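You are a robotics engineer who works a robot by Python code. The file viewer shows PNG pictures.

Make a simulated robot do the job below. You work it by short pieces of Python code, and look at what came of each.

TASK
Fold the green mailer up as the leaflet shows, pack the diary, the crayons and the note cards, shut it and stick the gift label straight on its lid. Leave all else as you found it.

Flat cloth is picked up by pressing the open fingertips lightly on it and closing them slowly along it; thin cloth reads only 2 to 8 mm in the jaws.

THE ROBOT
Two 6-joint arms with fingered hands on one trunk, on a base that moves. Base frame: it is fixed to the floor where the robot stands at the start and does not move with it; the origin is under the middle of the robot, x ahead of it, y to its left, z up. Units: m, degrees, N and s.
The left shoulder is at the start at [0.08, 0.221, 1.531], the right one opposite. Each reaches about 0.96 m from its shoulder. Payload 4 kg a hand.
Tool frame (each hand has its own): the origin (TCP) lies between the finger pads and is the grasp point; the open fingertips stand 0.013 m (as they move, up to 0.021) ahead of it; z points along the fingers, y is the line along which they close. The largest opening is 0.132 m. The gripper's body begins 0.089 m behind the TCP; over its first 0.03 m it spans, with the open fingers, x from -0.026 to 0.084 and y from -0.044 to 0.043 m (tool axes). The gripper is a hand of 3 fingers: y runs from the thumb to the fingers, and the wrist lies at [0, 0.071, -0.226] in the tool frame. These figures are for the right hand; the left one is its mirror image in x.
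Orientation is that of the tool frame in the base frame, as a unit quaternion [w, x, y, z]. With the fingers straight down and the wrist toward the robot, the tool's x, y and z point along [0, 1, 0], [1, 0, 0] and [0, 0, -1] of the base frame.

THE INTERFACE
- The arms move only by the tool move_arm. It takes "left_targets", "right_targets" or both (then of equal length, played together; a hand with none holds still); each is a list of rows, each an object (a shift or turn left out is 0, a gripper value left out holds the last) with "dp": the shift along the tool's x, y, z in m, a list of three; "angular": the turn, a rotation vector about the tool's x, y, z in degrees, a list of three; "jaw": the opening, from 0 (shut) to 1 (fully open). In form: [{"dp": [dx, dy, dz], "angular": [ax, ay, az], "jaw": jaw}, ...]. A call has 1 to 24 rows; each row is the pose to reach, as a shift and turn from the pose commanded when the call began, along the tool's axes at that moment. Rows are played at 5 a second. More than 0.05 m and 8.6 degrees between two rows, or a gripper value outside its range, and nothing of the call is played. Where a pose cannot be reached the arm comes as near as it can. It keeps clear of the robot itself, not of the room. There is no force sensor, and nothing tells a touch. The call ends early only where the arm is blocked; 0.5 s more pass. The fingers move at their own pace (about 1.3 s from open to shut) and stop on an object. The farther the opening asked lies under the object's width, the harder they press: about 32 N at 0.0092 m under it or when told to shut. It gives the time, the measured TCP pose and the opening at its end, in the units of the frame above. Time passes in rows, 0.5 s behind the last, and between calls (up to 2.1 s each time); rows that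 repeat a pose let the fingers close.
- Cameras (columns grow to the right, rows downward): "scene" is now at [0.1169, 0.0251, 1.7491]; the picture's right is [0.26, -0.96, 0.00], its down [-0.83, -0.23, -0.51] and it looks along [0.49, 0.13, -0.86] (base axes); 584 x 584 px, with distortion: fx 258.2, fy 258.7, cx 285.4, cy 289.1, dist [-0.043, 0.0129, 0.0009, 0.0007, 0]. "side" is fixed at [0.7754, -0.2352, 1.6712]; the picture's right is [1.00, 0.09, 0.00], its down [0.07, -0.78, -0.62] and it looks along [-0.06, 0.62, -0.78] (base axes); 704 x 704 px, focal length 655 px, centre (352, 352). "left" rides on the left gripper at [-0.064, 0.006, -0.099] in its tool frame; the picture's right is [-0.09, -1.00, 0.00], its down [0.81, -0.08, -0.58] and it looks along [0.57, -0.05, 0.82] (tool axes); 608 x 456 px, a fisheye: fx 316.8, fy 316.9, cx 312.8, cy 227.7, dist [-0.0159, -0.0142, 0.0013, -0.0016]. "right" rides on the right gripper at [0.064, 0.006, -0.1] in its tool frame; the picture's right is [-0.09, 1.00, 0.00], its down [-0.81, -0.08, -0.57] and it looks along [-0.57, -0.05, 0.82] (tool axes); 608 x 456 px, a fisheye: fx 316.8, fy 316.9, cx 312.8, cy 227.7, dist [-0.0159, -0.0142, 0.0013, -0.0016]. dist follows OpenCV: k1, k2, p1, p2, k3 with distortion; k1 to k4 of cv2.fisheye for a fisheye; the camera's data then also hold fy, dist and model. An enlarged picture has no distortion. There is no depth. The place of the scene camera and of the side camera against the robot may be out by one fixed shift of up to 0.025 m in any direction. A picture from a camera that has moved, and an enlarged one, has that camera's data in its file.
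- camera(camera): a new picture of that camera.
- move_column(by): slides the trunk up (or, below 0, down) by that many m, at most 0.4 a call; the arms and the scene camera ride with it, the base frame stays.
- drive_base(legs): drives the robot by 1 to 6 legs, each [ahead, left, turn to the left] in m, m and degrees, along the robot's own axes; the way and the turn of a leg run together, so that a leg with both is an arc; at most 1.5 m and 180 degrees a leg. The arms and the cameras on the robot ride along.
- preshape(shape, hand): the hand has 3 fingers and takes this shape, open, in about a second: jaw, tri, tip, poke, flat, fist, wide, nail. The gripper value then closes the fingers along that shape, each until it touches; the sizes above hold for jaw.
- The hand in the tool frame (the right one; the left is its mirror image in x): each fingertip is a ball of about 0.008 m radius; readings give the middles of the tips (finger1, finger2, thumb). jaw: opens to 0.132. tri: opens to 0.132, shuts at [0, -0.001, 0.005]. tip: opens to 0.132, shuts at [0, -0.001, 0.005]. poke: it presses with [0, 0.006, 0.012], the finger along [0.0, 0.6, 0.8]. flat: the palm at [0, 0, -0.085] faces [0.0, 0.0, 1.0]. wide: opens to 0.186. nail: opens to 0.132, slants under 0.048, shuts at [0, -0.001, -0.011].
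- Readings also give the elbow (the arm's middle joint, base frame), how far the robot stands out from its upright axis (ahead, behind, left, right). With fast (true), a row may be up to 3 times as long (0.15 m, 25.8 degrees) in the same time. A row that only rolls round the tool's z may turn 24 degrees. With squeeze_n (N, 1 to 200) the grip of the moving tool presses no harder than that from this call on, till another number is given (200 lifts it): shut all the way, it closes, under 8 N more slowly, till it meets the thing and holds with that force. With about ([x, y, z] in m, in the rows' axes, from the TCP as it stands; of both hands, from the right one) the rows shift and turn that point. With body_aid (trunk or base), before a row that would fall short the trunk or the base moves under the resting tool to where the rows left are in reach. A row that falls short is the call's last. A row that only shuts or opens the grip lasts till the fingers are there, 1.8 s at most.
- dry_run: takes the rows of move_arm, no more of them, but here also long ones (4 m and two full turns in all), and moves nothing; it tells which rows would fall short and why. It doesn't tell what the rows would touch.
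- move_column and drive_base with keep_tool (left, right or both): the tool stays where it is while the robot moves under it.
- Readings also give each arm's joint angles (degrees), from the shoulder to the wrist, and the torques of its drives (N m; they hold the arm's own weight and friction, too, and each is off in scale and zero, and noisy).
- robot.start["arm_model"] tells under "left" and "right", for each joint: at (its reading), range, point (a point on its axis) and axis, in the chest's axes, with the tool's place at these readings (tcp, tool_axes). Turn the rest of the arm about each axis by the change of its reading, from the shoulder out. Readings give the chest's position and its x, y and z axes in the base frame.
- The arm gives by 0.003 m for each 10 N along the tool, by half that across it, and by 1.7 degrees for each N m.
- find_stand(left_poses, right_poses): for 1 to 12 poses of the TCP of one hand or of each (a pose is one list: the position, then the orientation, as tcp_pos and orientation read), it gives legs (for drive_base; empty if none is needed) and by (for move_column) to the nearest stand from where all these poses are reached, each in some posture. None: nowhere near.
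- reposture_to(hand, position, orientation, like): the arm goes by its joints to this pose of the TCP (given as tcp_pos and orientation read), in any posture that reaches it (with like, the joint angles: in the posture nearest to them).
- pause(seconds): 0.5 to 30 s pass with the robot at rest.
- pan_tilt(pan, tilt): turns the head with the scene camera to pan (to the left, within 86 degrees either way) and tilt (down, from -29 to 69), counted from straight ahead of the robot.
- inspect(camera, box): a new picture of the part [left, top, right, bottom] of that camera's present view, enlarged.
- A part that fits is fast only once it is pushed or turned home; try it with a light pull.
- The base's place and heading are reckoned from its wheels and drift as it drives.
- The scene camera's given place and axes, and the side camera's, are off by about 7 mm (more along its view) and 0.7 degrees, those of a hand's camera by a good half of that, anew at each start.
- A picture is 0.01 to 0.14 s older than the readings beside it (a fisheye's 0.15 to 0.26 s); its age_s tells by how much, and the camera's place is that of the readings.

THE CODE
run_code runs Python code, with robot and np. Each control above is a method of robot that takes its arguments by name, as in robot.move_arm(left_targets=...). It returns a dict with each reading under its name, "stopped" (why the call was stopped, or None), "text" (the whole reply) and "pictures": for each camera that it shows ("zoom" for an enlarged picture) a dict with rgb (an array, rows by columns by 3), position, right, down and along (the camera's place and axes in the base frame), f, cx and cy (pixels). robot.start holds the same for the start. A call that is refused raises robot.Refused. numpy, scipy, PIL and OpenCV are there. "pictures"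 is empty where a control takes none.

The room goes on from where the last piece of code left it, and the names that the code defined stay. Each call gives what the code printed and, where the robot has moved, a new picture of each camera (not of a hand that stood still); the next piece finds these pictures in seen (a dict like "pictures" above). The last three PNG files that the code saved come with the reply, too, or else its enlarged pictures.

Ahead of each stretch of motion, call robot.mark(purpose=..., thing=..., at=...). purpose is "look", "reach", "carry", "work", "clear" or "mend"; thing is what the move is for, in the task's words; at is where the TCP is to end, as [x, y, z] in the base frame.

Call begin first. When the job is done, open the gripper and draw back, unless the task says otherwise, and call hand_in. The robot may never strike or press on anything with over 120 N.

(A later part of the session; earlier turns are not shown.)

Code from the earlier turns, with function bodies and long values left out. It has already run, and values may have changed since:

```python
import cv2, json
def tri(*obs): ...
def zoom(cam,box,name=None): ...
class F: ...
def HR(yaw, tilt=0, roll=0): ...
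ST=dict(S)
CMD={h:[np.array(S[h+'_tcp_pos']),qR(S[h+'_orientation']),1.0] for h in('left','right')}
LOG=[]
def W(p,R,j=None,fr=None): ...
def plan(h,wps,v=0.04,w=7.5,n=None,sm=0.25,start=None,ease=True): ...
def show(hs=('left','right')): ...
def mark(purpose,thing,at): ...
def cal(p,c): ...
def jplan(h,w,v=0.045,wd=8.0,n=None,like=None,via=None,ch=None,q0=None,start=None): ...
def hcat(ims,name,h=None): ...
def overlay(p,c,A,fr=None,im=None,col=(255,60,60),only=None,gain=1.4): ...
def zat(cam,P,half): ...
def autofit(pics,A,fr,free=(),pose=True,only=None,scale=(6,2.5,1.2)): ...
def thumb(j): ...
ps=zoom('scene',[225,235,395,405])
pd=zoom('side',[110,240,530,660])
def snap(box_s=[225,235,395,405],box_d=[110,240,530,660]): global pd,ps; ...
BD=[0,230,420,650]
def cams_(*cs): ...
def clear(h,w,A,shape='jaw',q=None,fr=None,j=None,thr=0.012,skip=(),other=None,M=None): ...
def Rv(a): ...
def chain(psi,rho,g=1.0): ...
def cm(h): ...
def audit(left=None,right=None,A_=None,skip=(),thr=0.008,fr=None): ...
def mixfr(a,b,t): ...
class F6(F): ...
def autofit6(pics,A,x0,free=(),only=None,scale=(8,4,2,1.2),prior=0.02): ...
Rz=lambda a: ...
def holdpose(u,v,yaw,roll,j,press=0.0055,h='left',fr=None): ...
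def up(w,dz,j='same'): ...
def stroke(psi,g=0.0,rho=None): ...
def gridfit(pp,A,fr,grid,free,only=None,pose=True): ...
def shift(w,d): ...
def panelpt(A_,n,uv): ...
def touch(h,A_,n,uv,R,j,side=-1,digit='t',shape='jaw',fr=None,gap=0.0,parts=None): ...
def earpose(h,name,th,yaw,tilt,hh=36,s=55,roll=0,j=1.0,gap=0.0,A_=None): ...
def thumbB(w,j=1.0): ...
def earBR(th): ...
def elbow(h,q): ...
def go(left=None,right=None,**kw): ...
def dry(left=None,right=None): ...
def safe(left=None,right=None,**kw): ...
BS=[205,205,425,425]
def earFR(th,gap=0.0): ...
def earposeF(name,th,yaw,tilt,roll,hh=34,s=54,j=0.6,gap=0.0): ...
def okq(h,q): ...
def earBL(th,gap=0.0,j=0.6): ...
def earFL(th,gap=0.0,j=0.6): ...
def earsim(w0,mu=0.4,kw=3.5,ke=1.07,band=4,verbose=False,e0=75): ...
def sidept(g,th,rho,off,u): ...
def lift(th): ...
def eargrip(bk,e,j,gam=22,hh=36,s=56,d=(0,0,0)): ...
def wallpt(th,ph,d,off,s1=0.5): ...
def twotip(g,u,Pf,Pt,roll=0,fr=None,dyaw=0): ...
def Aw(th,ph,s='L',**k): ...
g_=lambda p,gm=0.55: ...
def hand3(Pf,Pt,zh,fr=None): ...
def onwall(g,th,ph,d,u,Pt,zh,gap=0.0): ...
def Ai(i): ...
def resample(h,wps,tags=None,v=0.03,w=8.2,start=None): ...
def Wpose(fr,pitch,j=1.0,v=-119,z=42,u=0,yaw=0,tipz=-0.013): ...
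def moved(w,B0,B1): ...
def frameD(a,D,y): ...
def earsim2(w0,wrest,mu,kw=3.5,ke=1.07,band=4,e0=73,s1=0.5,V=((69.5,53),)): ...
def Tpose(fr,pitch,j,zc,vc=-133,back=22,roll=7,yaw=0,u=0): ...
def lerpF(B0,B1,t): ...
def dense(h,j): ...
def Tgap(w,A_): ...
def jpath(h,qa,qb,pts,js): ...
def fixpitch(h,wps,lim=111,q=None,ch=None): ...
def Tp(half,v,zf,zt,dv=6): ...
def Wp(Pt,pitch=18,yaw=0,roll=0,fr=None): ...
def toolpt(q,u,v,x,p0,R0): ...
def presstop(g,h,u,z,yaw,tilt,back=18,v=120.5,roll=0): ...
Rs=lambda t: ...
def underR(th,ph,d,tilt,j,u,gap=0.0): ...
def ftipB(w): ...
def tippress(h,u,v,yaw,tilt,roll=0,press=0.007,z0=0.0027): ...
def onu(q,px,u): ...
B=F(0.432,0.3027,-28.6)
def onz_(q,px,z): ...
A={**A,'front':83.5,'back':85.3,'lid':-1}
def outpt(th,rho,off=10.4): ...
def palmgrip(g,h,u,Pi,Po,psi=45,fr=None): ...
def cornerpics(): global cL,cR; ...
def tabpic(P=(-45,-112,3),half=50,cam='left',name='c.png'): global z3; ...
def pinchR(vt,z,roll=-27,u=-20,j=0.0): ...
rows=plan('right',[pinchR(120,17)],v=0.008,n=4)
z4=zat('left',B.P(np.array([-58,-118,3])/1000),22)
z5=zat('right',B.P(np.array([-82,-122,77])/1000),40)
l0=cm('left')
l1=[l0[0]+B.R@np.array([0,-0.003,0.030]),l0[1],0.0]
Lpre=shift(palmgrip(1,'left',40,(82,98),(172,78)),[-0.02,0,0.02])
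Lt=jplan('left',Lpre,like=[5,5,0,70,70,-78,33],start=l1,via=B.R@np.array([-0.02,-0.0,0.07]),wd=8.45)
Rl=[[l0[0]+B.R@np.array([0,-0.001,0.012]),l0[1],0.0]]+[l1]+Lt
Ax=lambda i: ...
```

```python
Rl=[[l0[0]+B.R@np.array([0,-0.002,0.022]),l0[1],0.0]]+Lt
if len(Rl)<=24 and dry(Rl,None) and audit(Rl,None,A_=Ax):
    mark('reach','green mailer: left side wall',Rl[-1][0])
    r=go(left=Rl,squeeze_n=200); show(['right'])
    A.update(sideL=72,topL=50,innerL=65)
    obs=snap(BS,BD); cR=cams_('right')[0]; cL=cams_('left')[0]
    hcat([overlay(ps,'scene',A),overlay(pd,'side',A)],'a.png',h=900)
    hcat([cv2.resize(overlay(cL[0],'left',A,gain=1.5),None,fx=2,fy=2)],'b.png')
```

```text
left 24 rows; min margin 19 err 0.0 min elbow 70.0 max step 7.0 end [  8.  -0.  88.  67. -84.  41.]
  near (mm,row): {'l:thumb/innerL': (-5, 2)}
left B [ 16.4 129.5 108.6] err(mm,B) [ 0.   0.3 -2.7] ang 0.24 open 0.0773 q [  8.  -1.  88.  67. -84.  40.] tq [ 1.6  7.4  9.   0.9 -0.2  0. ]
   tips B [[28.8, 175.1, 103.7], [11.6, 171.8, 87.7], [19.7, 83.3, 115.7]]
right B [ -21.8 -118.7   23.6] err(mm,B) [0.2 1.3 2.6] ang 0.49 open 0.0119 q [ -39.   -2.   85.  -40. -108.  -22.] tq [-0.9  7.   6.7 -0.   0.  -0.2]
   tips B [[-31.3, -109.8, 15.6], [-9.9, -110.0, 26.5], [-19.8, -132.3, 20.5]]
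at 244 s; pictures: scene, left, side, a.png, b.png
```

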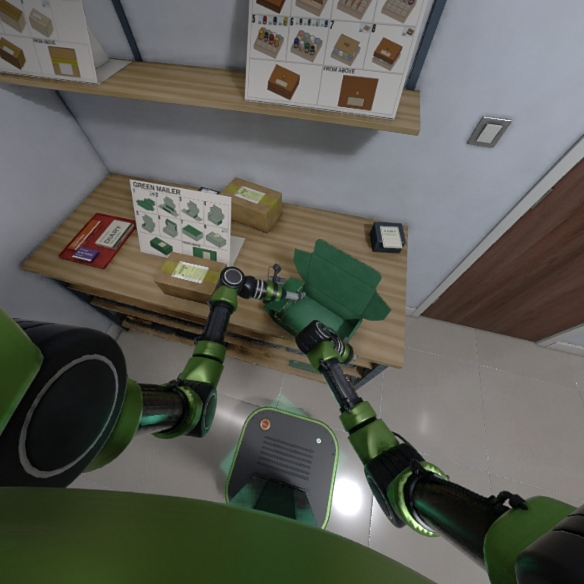

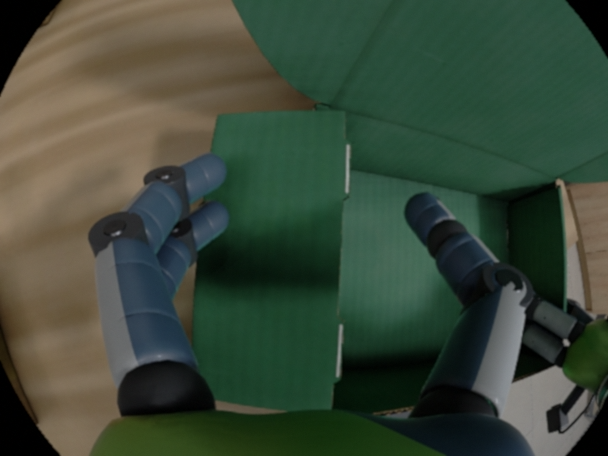

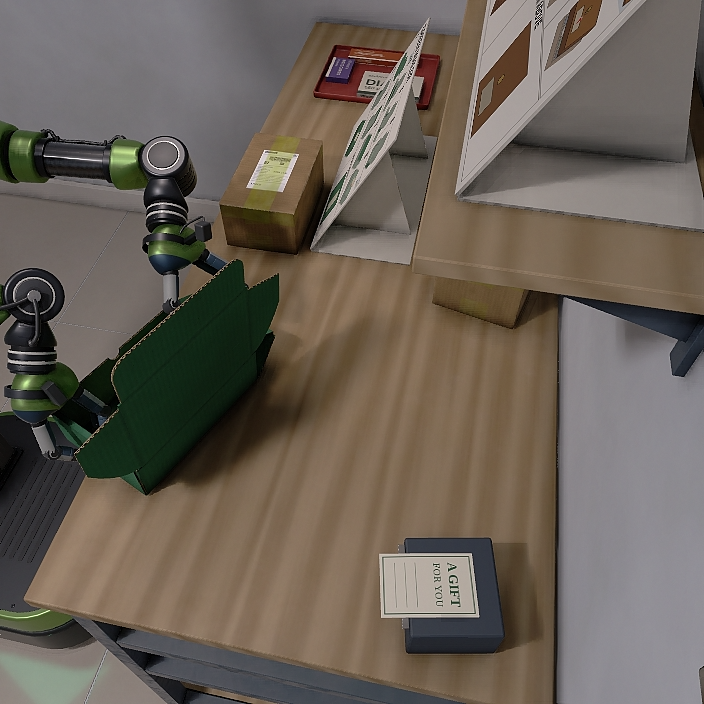

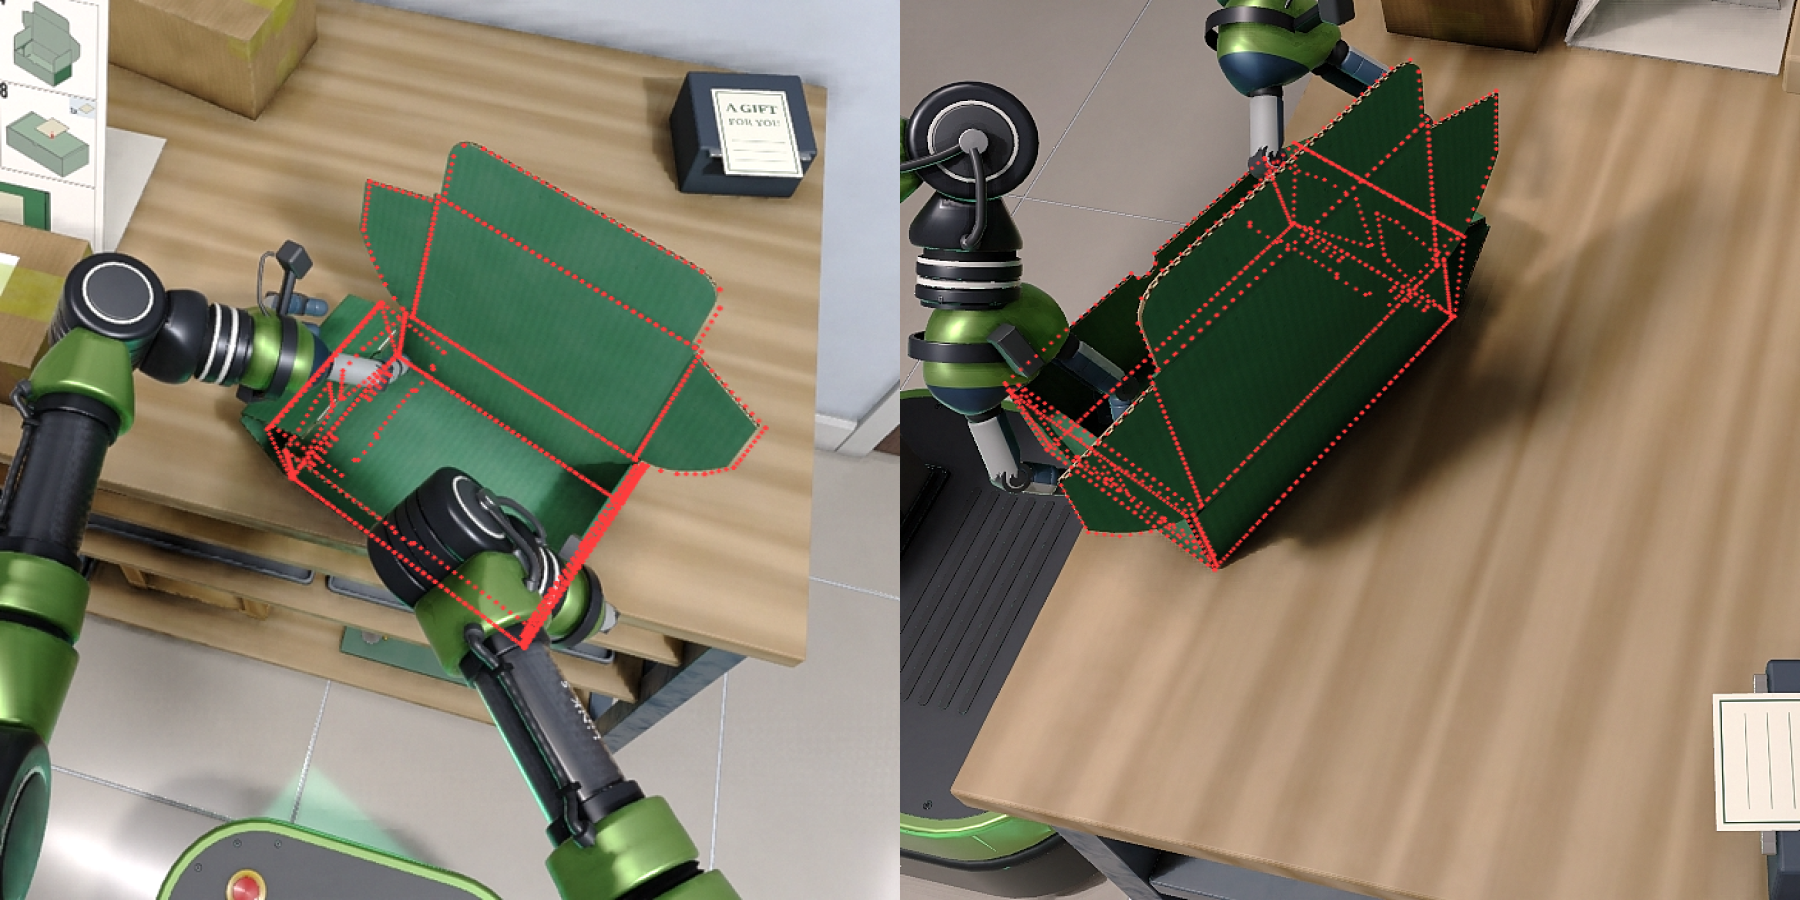

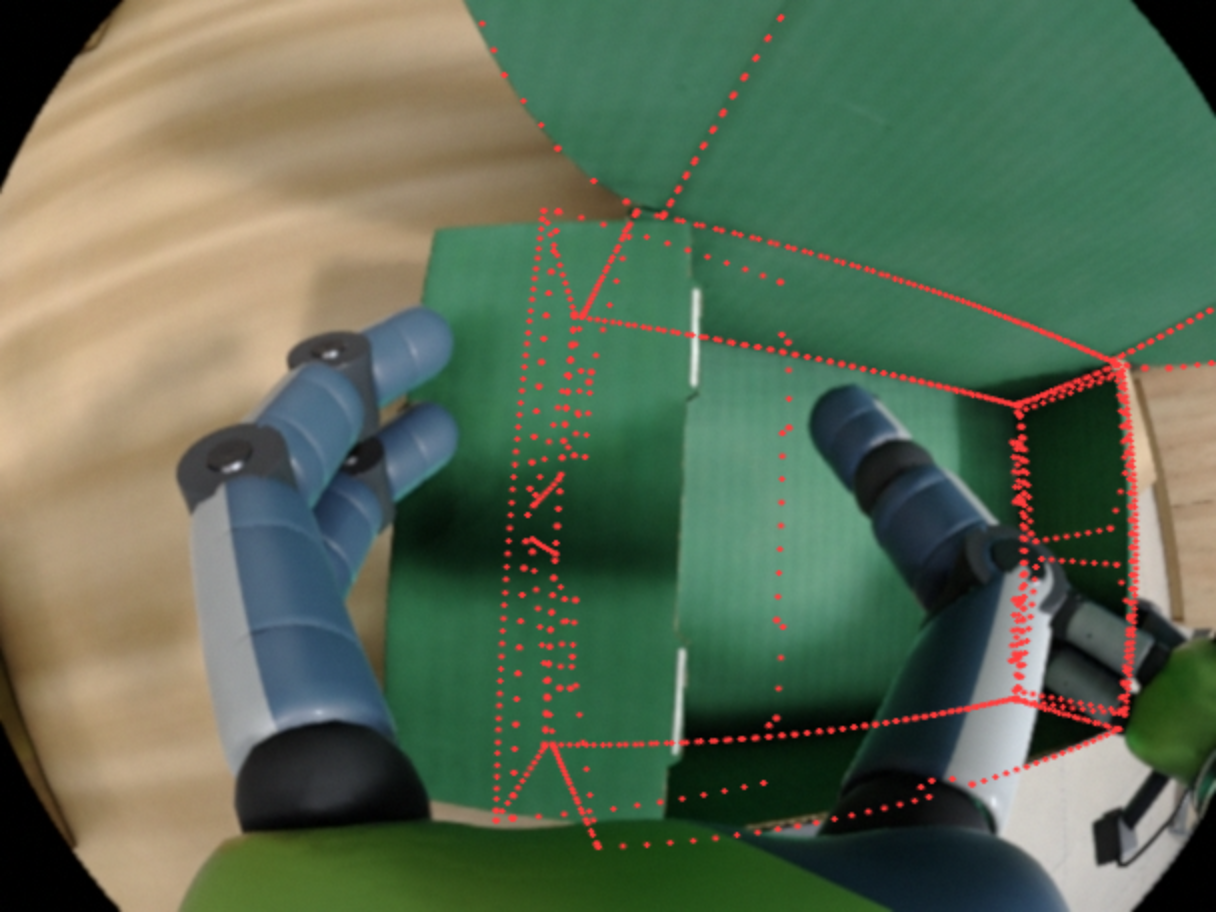

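```python
fr3,A3=autofit(obs+[cL],A,B,free=('front','back','lid','wingR','wingL'),pose=True,only=('base','front','back','lid','wing','tuck'),scale=(3,1.2))
print((B.inv(fr3.o)*1000).round(1),fr3.a-B.a)
zL=zoom('left',[190,70,380,260]); zF=zoom('left',[170,260,366,456]); zR=zoom('left',[470,150,608,288])
hcat([g_(zL,0.7),g_(zF,0.7),g_(zR,0.55)],'a.png',h=608)
q=cal(cL[0],'left'); print('tip',onu(q,(345,111),76),'strip',onu(q,(217.5,115),80))
```

```text
fit [0.4313 0.3045 0.8012] -28.34 {'front': np.float64(85.5), 'back': np.float64(86.0), 'lid': np.float64(-1.8), 'wingR': np.float64(5.8), 'wingL': np.float64(-4.2)} inl 0.46
[-1.4  1.2  0. ] 0.2587076231818024
tip [ 76.  111.7  91.1] strip [ 80.  180.   57.1]
at 244 s; pictures: a.png
```

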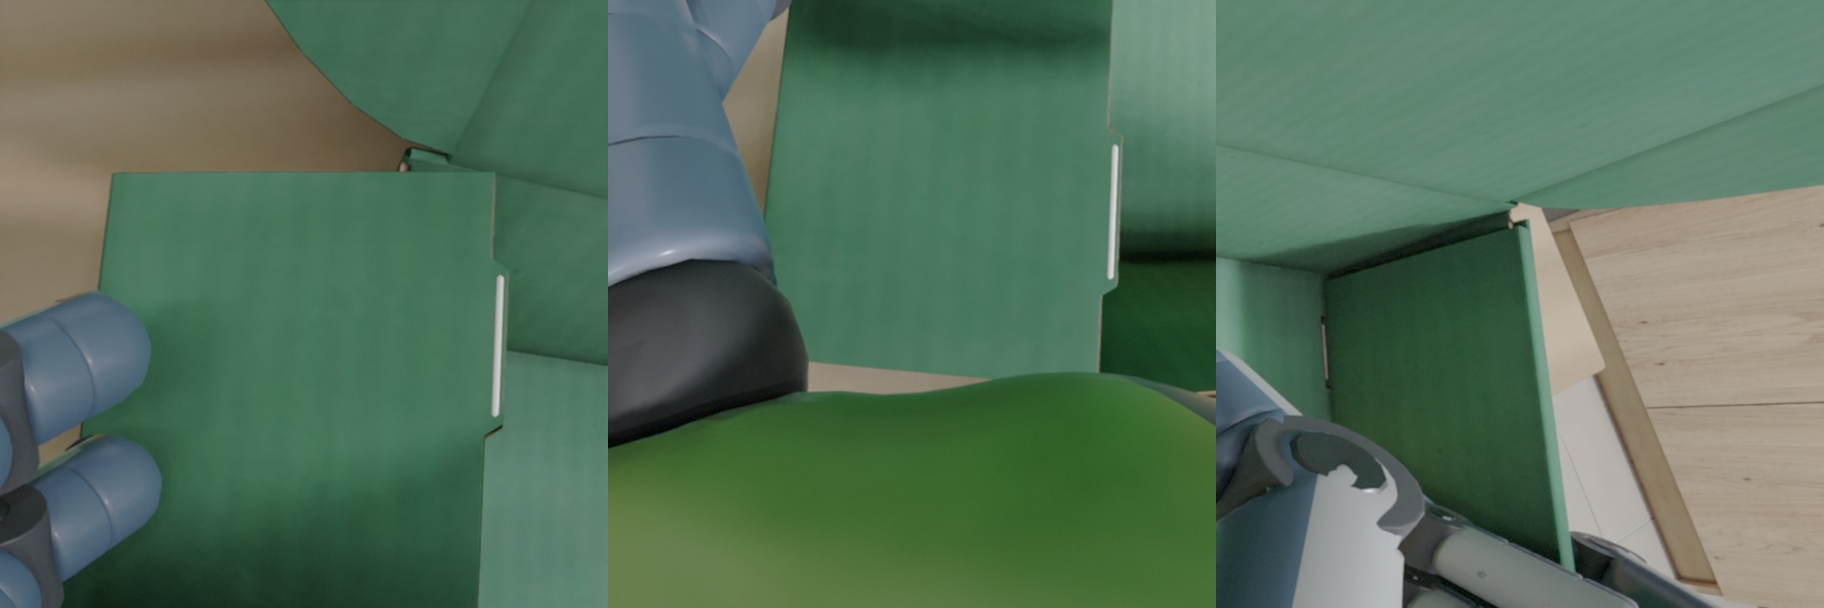

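```python
B=F(0.4311,0.3050,-28.4)
A.update(front=84.5,back=86.5,lid=-2,sideL=44,topL=48,innerL=61,earFL=78,earBL=78)
def pg(g,u,Pi,th,rho,psi,gap=0,Po=None):
    """thumb inside at Pi, nearer finger on the outer wall (angle th, rho up it); hand leans to the box front by psi"""
    zh=[np.sin(np.radians(psi)),0,-np.cos(np.radians(psi))]; n=np.array([0,g*np.sin(np.radians(th)),-np.cos(np.radians(th))]); off=9.4+gap
    for i in range(3):
        P=outpt(th,rho,off) if Po is None else Po
        w=hand3((u,g*P[0],P[1]),(u,g*Pi[0],Pi[1]),zh); off=9.4+gap+12*abs((w[1][:,0]@B.R)@n)
    return w
S=[(44,109,pg(1,26,(98,118),44,0,43,Po=(198,80))),(44,109,pg(1,33,(108,115),44,0,40,Po=(207,52))),(44,109,pg(1,40,(110,113),44,0,37,Po=(192,31)))]
for th,rho,Pi in[(48,56,(106,113)),(58,56,(98,109)),(68,56,(88,101)),(78,56,(77,91)),(87,55,(67,79))]: S.append((th,109,pg(1,45,Pi,th,rho,35)))
for ph,rho in[(116,54),(126,51),(136,47),(146,42),(155,36)]: S.append((90,ph,pg(1,45,wallpt(90,ph,55,10.4),90,rho,35)))
Rl,idx=resample('left',[s[2] for s in S],v=0.035,w=8.4)
for w,i in zip(Rl,idx): print(S[i][:2],ftipB(w),(B.inv(w[0]+w[1]@thumb(w[2]))*1000).round(1),round(w[2],2))
print(audit(Rl,None,A_=lambda i:Aw(S[idx[i]][0],S[idx[i]][1],'L',earFL=90,earBL=90)))
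```

```text
(44, 109) [ 24.3 185.3  89.2] [ 23.4  89.5 118.4] 0.63
(44, 109) [ 26. 198.  80.] [ 25.3  98.6 118.5] 0.68
(44, 109) [ 29.5 202.9  66.1] [ 28.8 103.3 116.8] 0.72
(44, 109) [ 33. 207.  52.] [ 32.3 108.7 115.4] 0.76
(44, 109) [ 36.4 199.7  41.2] [ 35.8 109.5 114.5] 0.76
(44, 109) [ 40. 192.  31.] [ 39.3 110.8 113.2] 0.75
(48, 109) [ 45.  171.3  35.8] [ 44.3 106.8 113.1] 0.64
(58, 109) [ 45.  165.2  42.8] [ 44.3  98.8 109.2] 0.59
(68, 109) [ 45.  161.5  45.9] [ 44.4  93.6 105.3] 0.56
(68, 109) [ 45.  157.6  48.9] [ 44.3  88.8 101.4] 0.53
(78, 109) [ 45.  153.3  51.3] [44.4 83.1 96.4] 0.51
(78, 109) [ 45.  148.8  53.7] [44.4 77.7 91.5] 0.48
(87, 109) [ 45.  144.6  54.7] [44.4 72.5 85.5] 0.47
(87, 109) [ 45.  140.1  55.6] [44.4 67.6 79.6] 0.45
(90, 116) [ 45.  138.4  55.5] [44.4 67.  72.9] 0.43
(90, 116) [ 45.  136.4  55.3] [44.4 66.8 66.4] 0.41
(90, 126) [ 45.  135.8  52.3] [44.4 69.8 56.8] 0.38
(90, 136) [ 45.  135.5  48.3] [44.4 74.4 47.8] 0.34
(90, 146) [ 45.  135.9  43.3] [44.4 80.5 39.9] 0.29
(90, 155) [ 45.  136.   37.3] [44.4 87.  33.7] 0.25
left 20 rows; min margin 18 err 0.0 min elbow 38.0 max step 11.0 end [ -4.   3.  80.  47. -72.  47.]
  near (mm,row): {'l:wrist/parcel': (-12, 5), 'l:fing/sideL': (6, 6), 'l:ftip/sideL': (0, 6), 'l:ftip/earBL': (3, 15), 'l:ttip/innerL': (0, 19)}
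True
at 244 s; pictures: none, as the robot has not moved
```

```python
S=[(44,109,pg(1,26,(80,112),44,0,42,Po=(198,82))),(44,109,pg(1,33,(72,104),44,0,39,Po=(205,54))),(44,109,pg(1,40,(60,94),44,0,36,Po=(191,32)))]
for th,rho,Pi in[(48,56,(58,96)),(58,56,(62,101)),(68,56,(68,100)),(78,56,(70,91)),(87,55,(67,79))]: S.append((th,109,pg(1,45,Pi,th,rho,35)))
for ph,rho in[(116,54),(126,51),(136,47),(146,42),(155,36)]: S.append((90,ph,pg(1,45,wallpt(90,ph,55,10.4),90,rho,35)))
Rl,idx=resample('left',[s[2] for s in S],v=0.035,w=8.4)
for w,i in zip(Rl,idx): print(S[i][:2],ftipB(w),(B.inv(w[0]+w[1]@thumb(w[2]))*1000).round(1),round(w[2],2))
print(audit(Rl,None,A_=lambda i:Aw(S[idx[i]][0],S[idx[i]][1],'L',earFL=90,earBL=90),thr=0.014))
```

```text
(44, 109) [ 26. 198.  82.] [ 25.3  80.6 112.6] 0.8
(44, 109) [ 33. 205.  54.] [ 32.3  72.6 104.6] 0.95
(44, 109) [ 40. 191.  32.] [39.4 60.7 94.5] 0.97
(48, 109) [ 45.  171.8  35.4] [44.4 58.7 96.5] 0.85
(58, 109) [ 45.  163.9  43.6] [ 44.4  62.7 101.5] 0.76
(68, 109) [ 45.  156.6  49.3] [ 44.4  68.7 100.5] 0.65
(78, 109) [ 45.  148.5  53.8] [44.4 70.7 91.5] 0.53
(87, 109) [ 45.  140.1  55.6] [44.4 67.6 79.6] 0.45
(90, 116) [ 45.  138.4  55.5] [44.4 67.  72.9] 0.43
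(90, 116) [ 45.  136.4  55.3] [44.4 66.8 66.4] 0.41
(90, 126) [ 45.  135.8  52.3] [44.4 69.8 56.8] 0.38
(90, 136) [ 45.  135.5  48.3] [44.4 74.4 47.8] 0.34
(90, 146) [ 45.  135.9  43.3] [44.4 80.5 39.9] 0.29
(90, 155) [ 45.  136.   37.3] [44.4 87.  33.7] 0.25
left 14 rows; min margin 26 err 0.0 min elbow 64.0 max step 10.0 end [ -4.   3.  80.  47. -72.  47.]
  near (mm,row): {'l:ftip/innerL': (12, 0), 'l:ftip/sideL': (0, 3), 'l:fing/sideL': (-5, 3), 'l:fing/innerL': (-2, 3), 'l:ttip/innerL': (0, 13), 'l:ftip/earBL': (3, 9), 'l:fing/earBL': (11, 11), 'l:thumb/innerL': (11, 12)}
True
at 244 s; pictures: none, as the robot has not moved
```

```python
Rl,idx=resample('left',[s[2] for s in S],v=0.015,w=8.4)
print(len(Rl))
if len(Rl)<=24 and safe(Rl,None,A_=lambda i:Aw(S[idx[i]][0],S[idx[i]][1],'L',earFL=90,earBL=90)):
    mark('work','green mailer: left side wall',Rl[-1][0])
    r=go(left=Rl); show(['right'])
    A.update(sideL=89,topL=72,innerL=83,earFL=90,earBL=90)
    obs=snap(BS,BD); cL=cams_('left')[0]
    hcat([overlay(ps,'scene',A),overlay(pd,'side',A)],'a.png',h=900)
    hcat([cv2.resize(overlay(cL[0],'left',A,gain=1.5),None,fx=2,fy=2)],'b.png')
```

```text
17
left 17 rows; min margin 26 err 0.0 min elbow 64.0 max step 7.0 end [ -4.   3.  80.  47. -72.  47.]
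  near (mm,row): {'l:fing/sideL': (-5, 6), 'l:fing/innerL': (-2, 6), 'l:ftip/sideL': (0, 6), 'l:ftip/earBL': (3, 12), 'l:ttip/innerL': (0, 16)}
left B [ 42.1 115.1  40.8] err(mm,B) [0.  3.6 1.6] ang 1.06 open 0.0307 q [ -4.   4.  80.  46. -71.  46.] tq [-3.4  5.8  5.3  1.3 -1.5  0.4]
   tips B [[53.7, 149.0, 47.2], [34.8, 143.7, 33.3], [42.6, 108.4, 40.7]]
right B [ -22.3 -124.2   23.6] err(mm,B) [-1.8 -2.6  2.6] ang 0.36 open 0.0119 q [ -39.   -2.   85.  -40. -108.  -22.] tq [-1.7  9.5  8.1 -0.1  1.1 -0. ]
   tips B [[-31.9, -115.1, 16.5], [-10.7, -117.5, 26.6], [-19.9, -139.6, 19.9]]
at 249 s; pictures: scene, left, side, a.png, b.png
```

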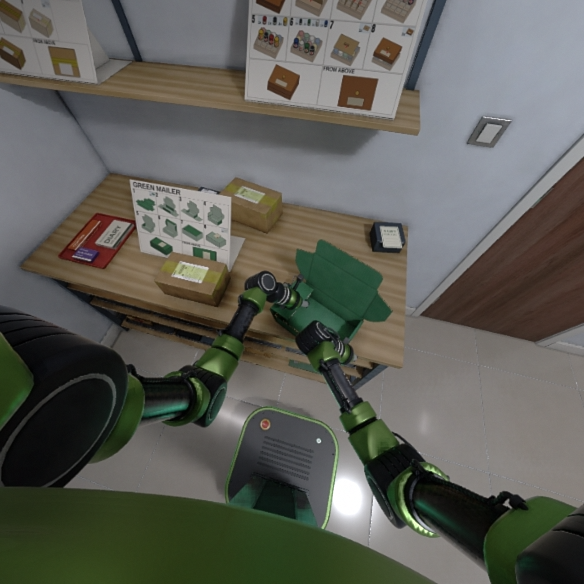

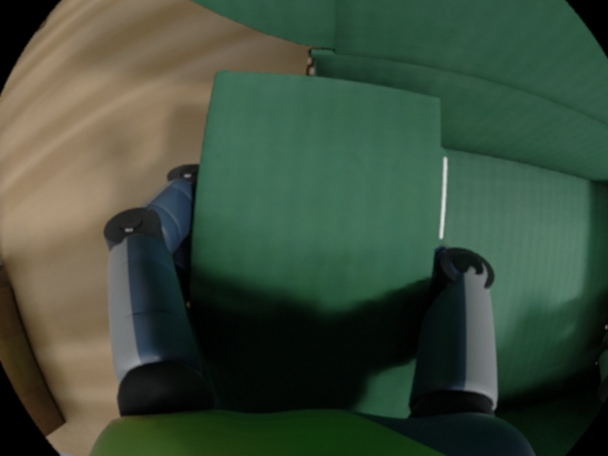

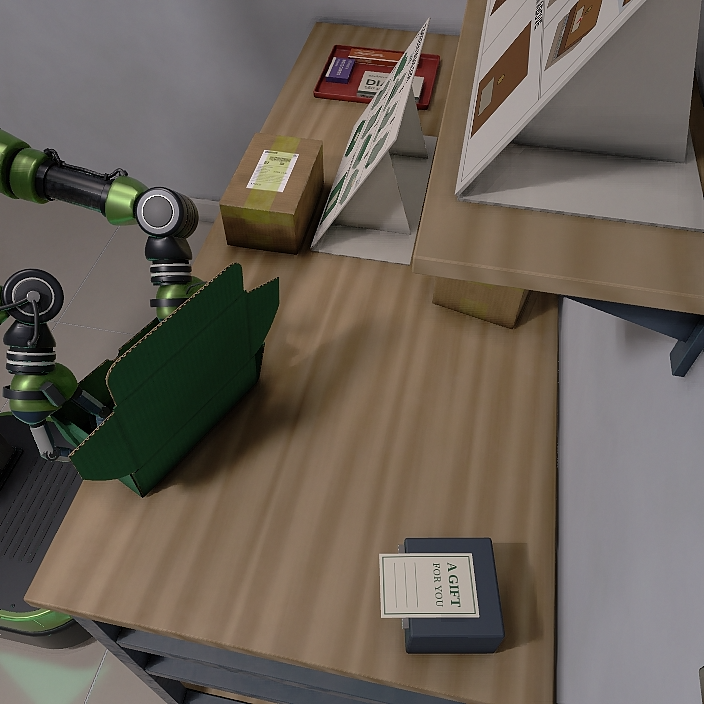

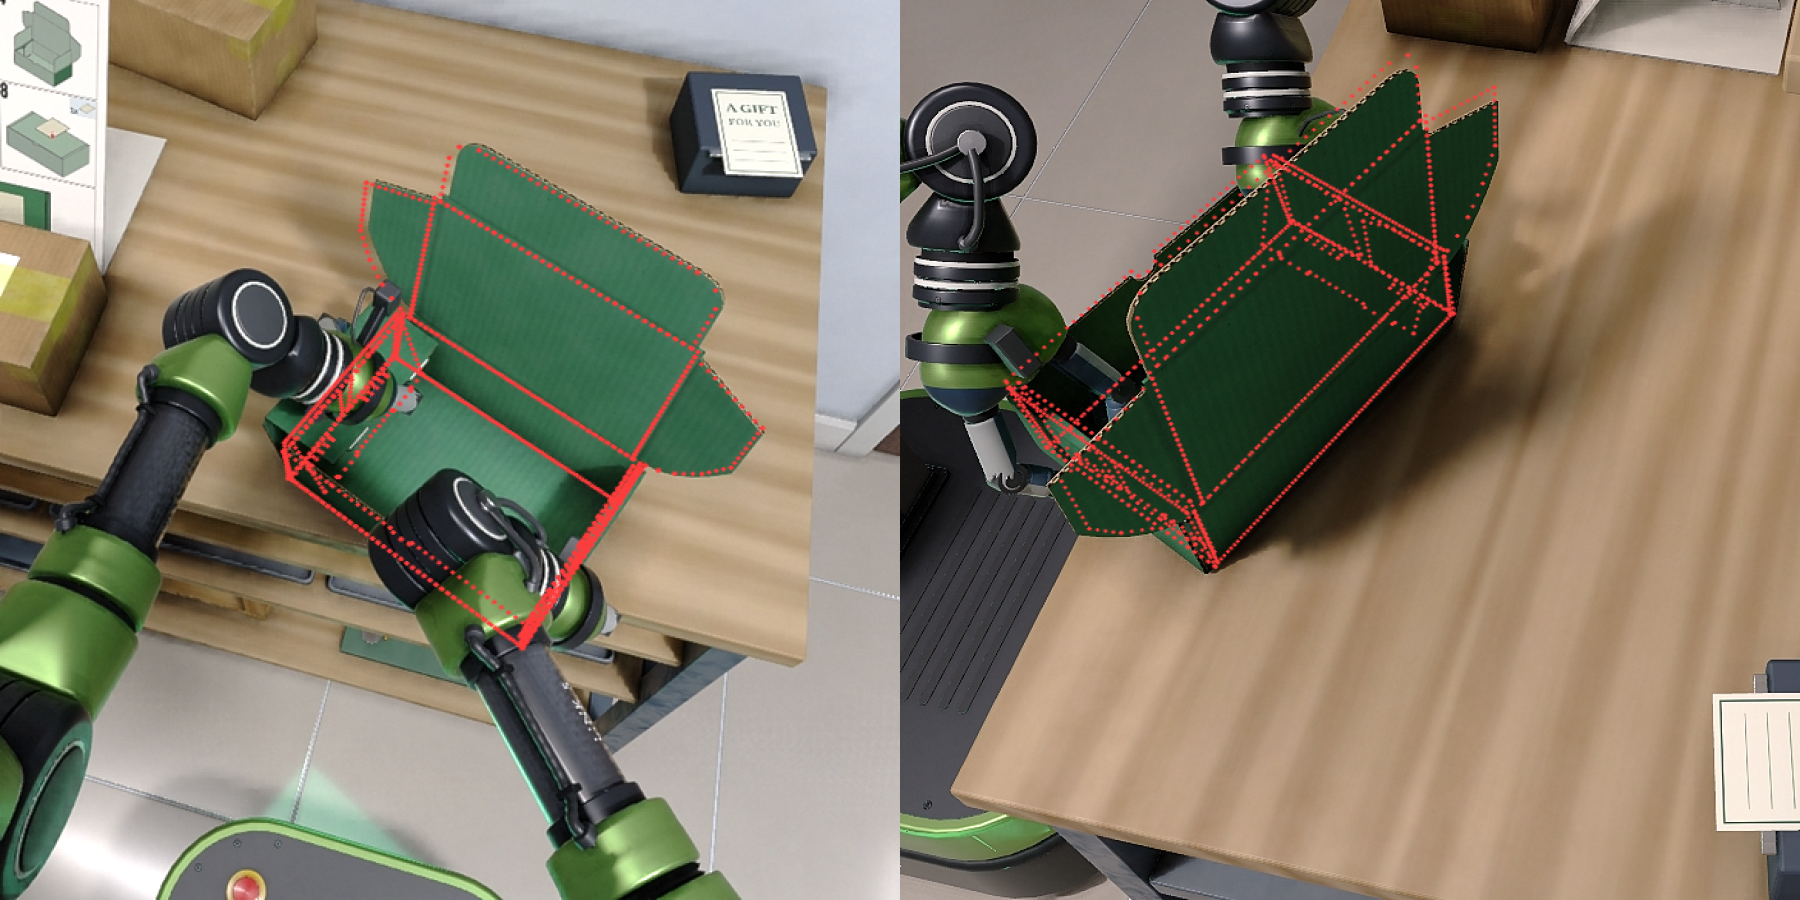

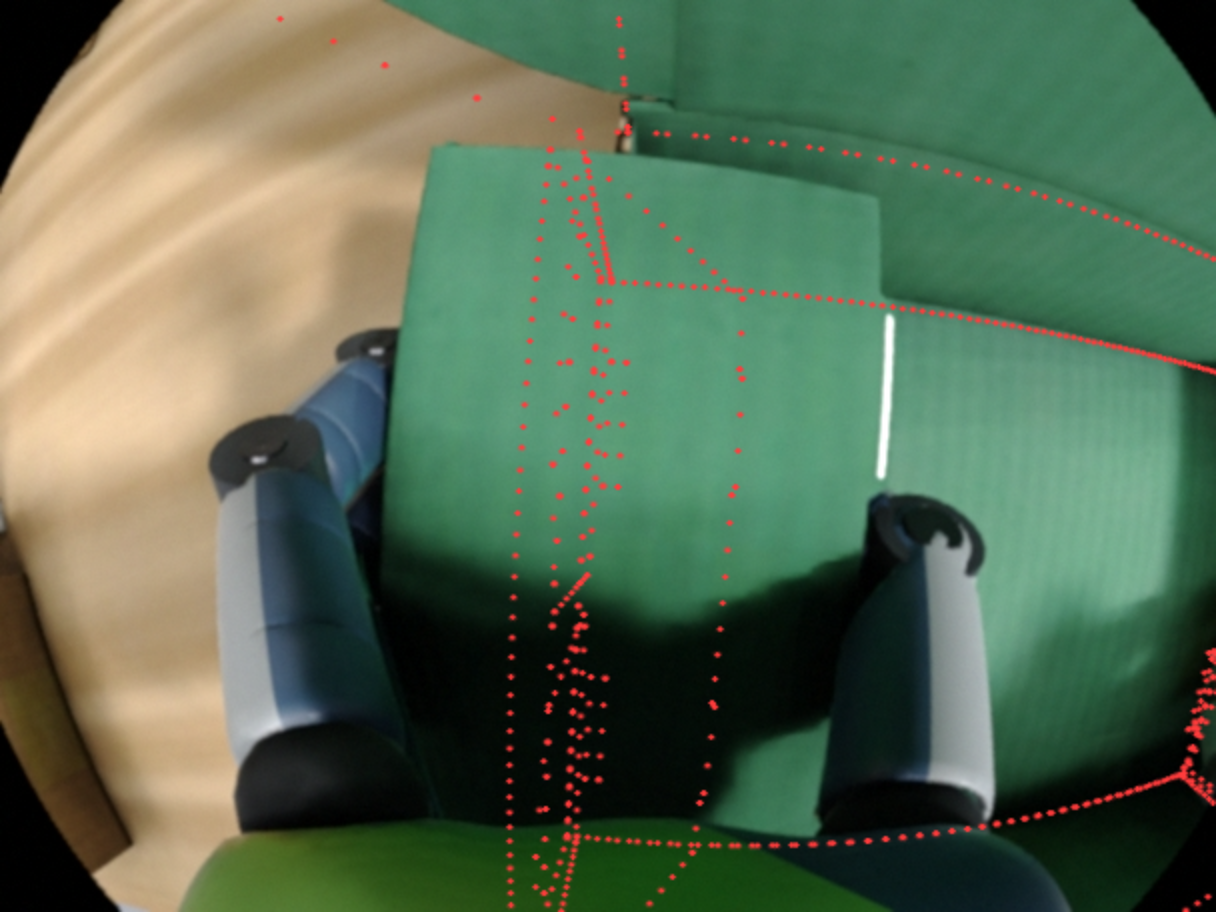

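```python
S=[pg(1,45,(70,35),90,38,35,gap=3),pg(1,45,(52,38),90,42,35,gap=3),pg(1,45,(35,44),90,47,35,gap=2),pg(1,45,(27,56),90,52,35,gap=1),pg(1,45,(27,70),90,57,35),pg(1,45,(33,83),90,60,35,gap=-1),pg(1,45,(48,91),90,61,35,gap=-2),pg(1,45,(66,92),90,61,35,gap=-3)]
Rl,idx=resample('left',S,v=0.02,w=8.4)
for w,i in zip(Rl,idx): print(ftipB(w),(B.inv(w[0]+w[1]@thumb(w[2]))*1000).round(1),round(w[2],2))
if safe(Rl,None,A_=lambda i:Aw(85,109,'L',earFL=90,earBL=90)):
    mark('mend','green mailer: left side wall',Rl[-1][0])
    r=go(left=Rl); show(['right'])
    A.update(sideL=89,topL=48,innerL=61,earFL=90,earBL=90)
    obs=snap(BS,BD); cL=cams_('left')[0]
    hcat([overlay(ps,'scene',A),overlay(pd,'side',A)],'a.png',h=900)
    hcat([cv2.resize(overlay(cL[0],'left',A,gain=1.5),None,fx=2,fy=2)],'b.png')
```

```text
[ 45.  138.8  39.3] [44.4 70.3 35.8] 0.39
[ 45.  138.8  43.3] [44.4 52.3 38.8] 0.53
[ 45.  137.7  48.3] [44.4 35.4 44.8] 0.65
[ 45.  136.6  53.3] [44.4 27.4 56.8] 0.7
[ 45.  136.1  58.3] [44.4 27.5 70.8] 0.7
[ 45.  135.8  61.3] [44.4 33.6 83.7] 0.67
[ 45.  135.6  62.3] [44.4 48.6 91.6] 0.57
[ 45.  135.3  62.3] [44.4 66.7 92.6] 0.44
left 8 rows; min margin 29 err 0.0 min elbow 73.0 max step 6.0 end [  6.   8.  73.  73. -86.  46.]
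  near (mm,row): {'l:ftip/earBL': (0, 7), 'l:fing/sideL': (-4, 3), 'l:ftip/sideL': (-8, 7), 'l:thumb/innerL': (-7, 0), 'l:fing/innerL': (2, 3), 'l:fing/earBL': (5, 3), 'l:ftip/innerL': (6, 6)}
left B [ 42.  103.9  80.4] err(mm,B) [ 0.1  1.3 -0.2] ang 0.21 open 0.0547 q [  6.   8.  72.  72. -86.  45.] tq [-0.9  9.1  8.8  1.3 -1.   0.4]
   tips B [[54.9, 141.5, 67.6], [36.7, 139.5, 51.4], [41.6, 88.0, 88.3]]
right B [ -21.8 -121.7   23.5] err(mm,B) [-1.3 -0.2  2.5] ang 0.37 open 0.0104 q [ -39.   -2.   85.  -40. -108.  -22.] tq [-1.4  7.9  7.5 -0.4  0.5 -0. ]
   tips B [[-31.3, -112.4, 14.7], [-9.8, -114.0, 26.8], [-20.1, -135.1, 20.1]]
at 252 s; pictures: scene, left, side, a.png, b.png
```

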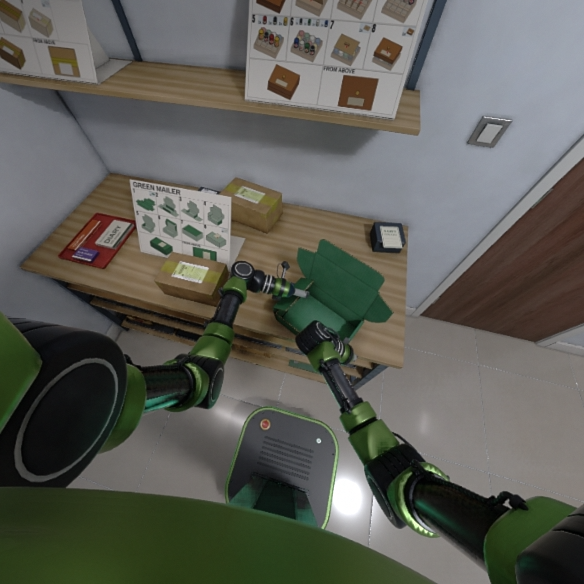

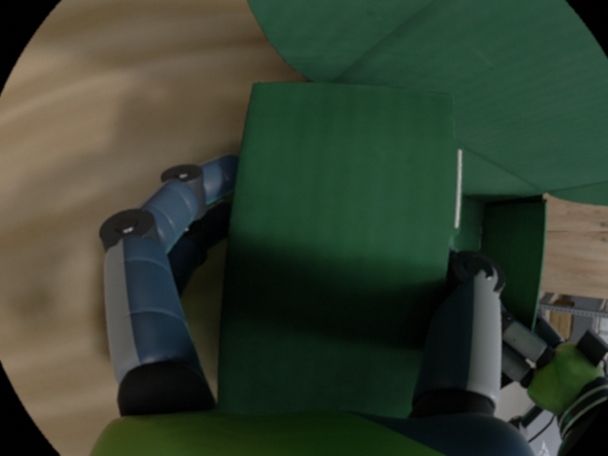

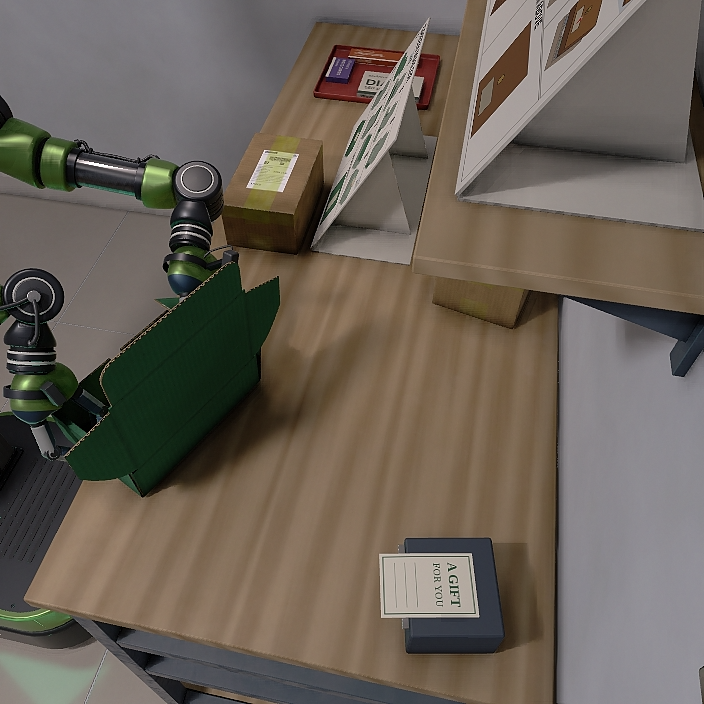

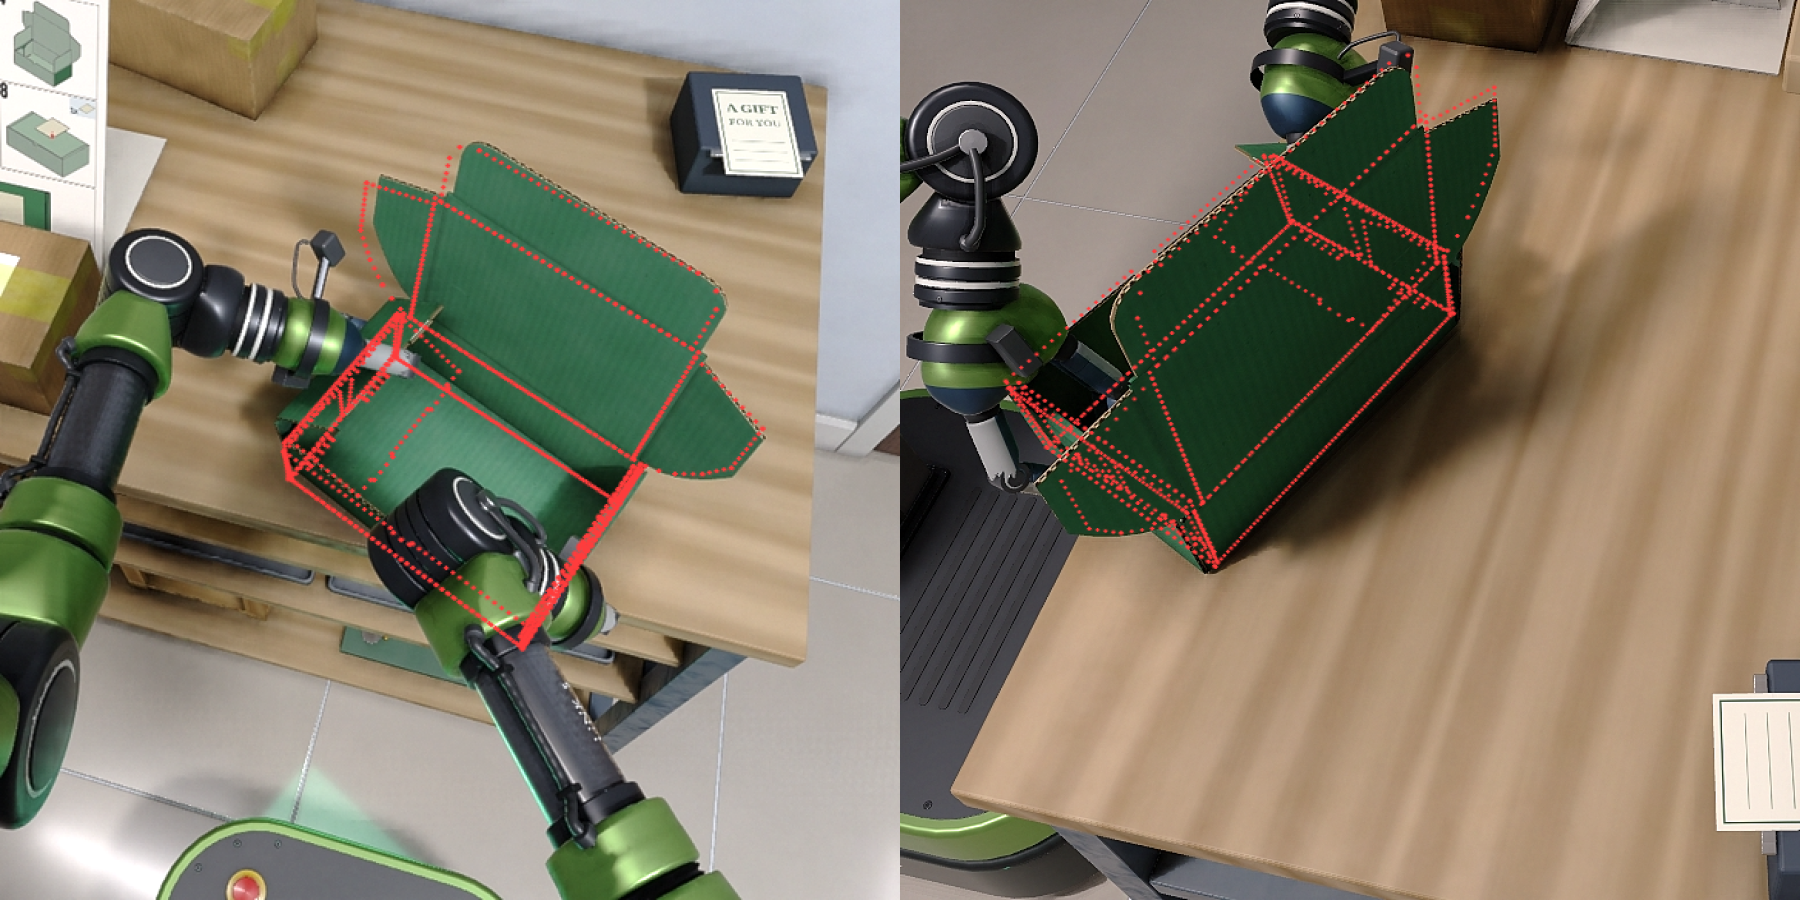

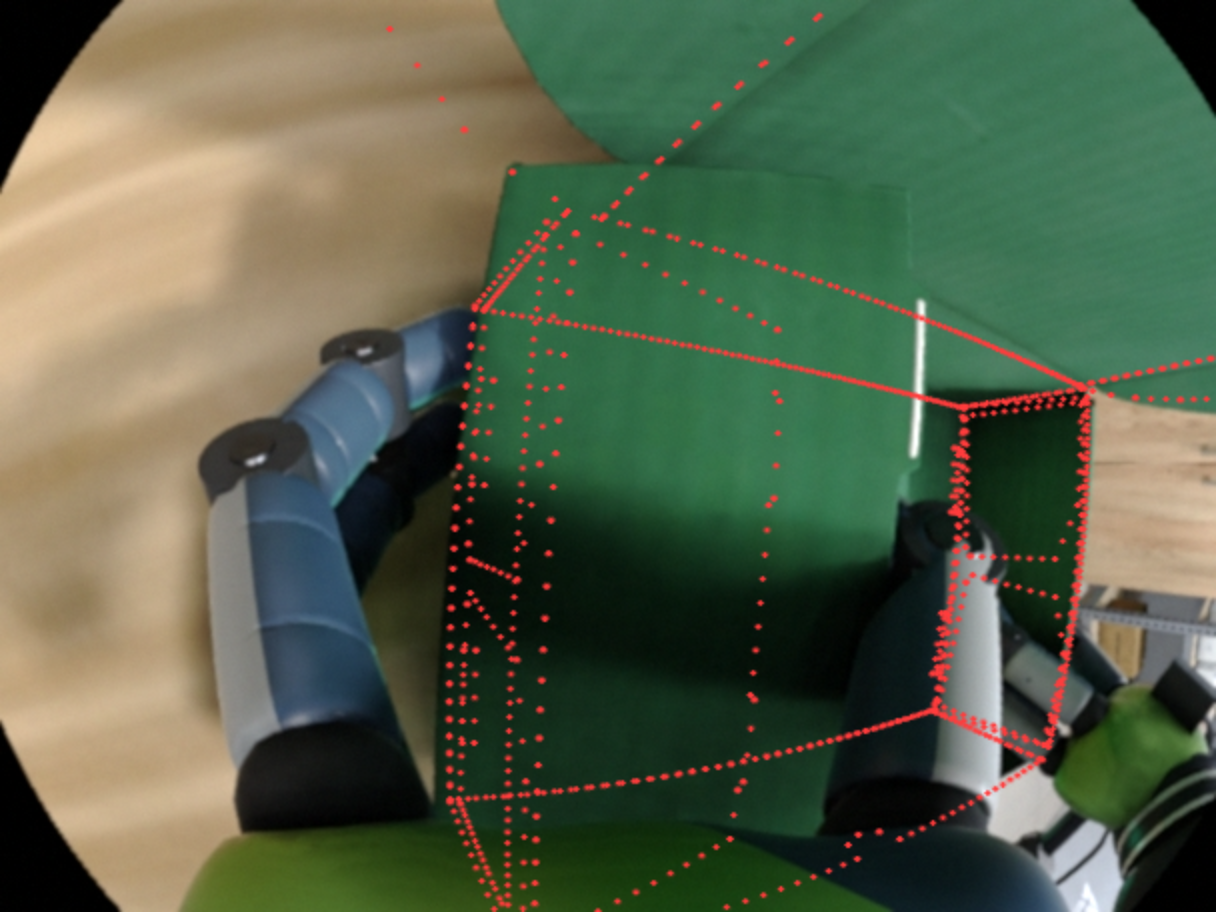

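```python
qs=cal(ps,'scene'); qd=cal(pd,'side'); ql=cal(cL[0],'left'); ks=ps['rgb'].shape[0]/900; kd=pd['rgb'].shape[0]/900
X,e=tri((ql,452,93),(qs,442*ks,308*ks)); print('tip back',(B.inv(X)*1000).round(1),e)
print('tip front',onu(qd,(337*kd,146*kd),-76))
print('strip back',onu(ql,(253,83),82))
zL=zoom('left',[380,170,540,330]); zs=zat('scene',B.P([0,0.1,0.08]),42)
hcat([g_(zL,0.55),g_(zs,0.7)],'a.png',h=800)
print(np.array(ST['left_fingertips'])*1000, CMD['left'][2])
```

```text
tip back [ 82.3  82.3 130.9] [0.0014, 0.0014]
tip front [-76.   95.4 118.7]
strip back [ 82.  141.8  97.9]
[[-12.1  39.6   5.5]
 [ 11.8  44.1   6.9]
 [ -0.2 -17.7  -1.1]] 0.4422861457053955
at 252 s; pictures: a.png
```

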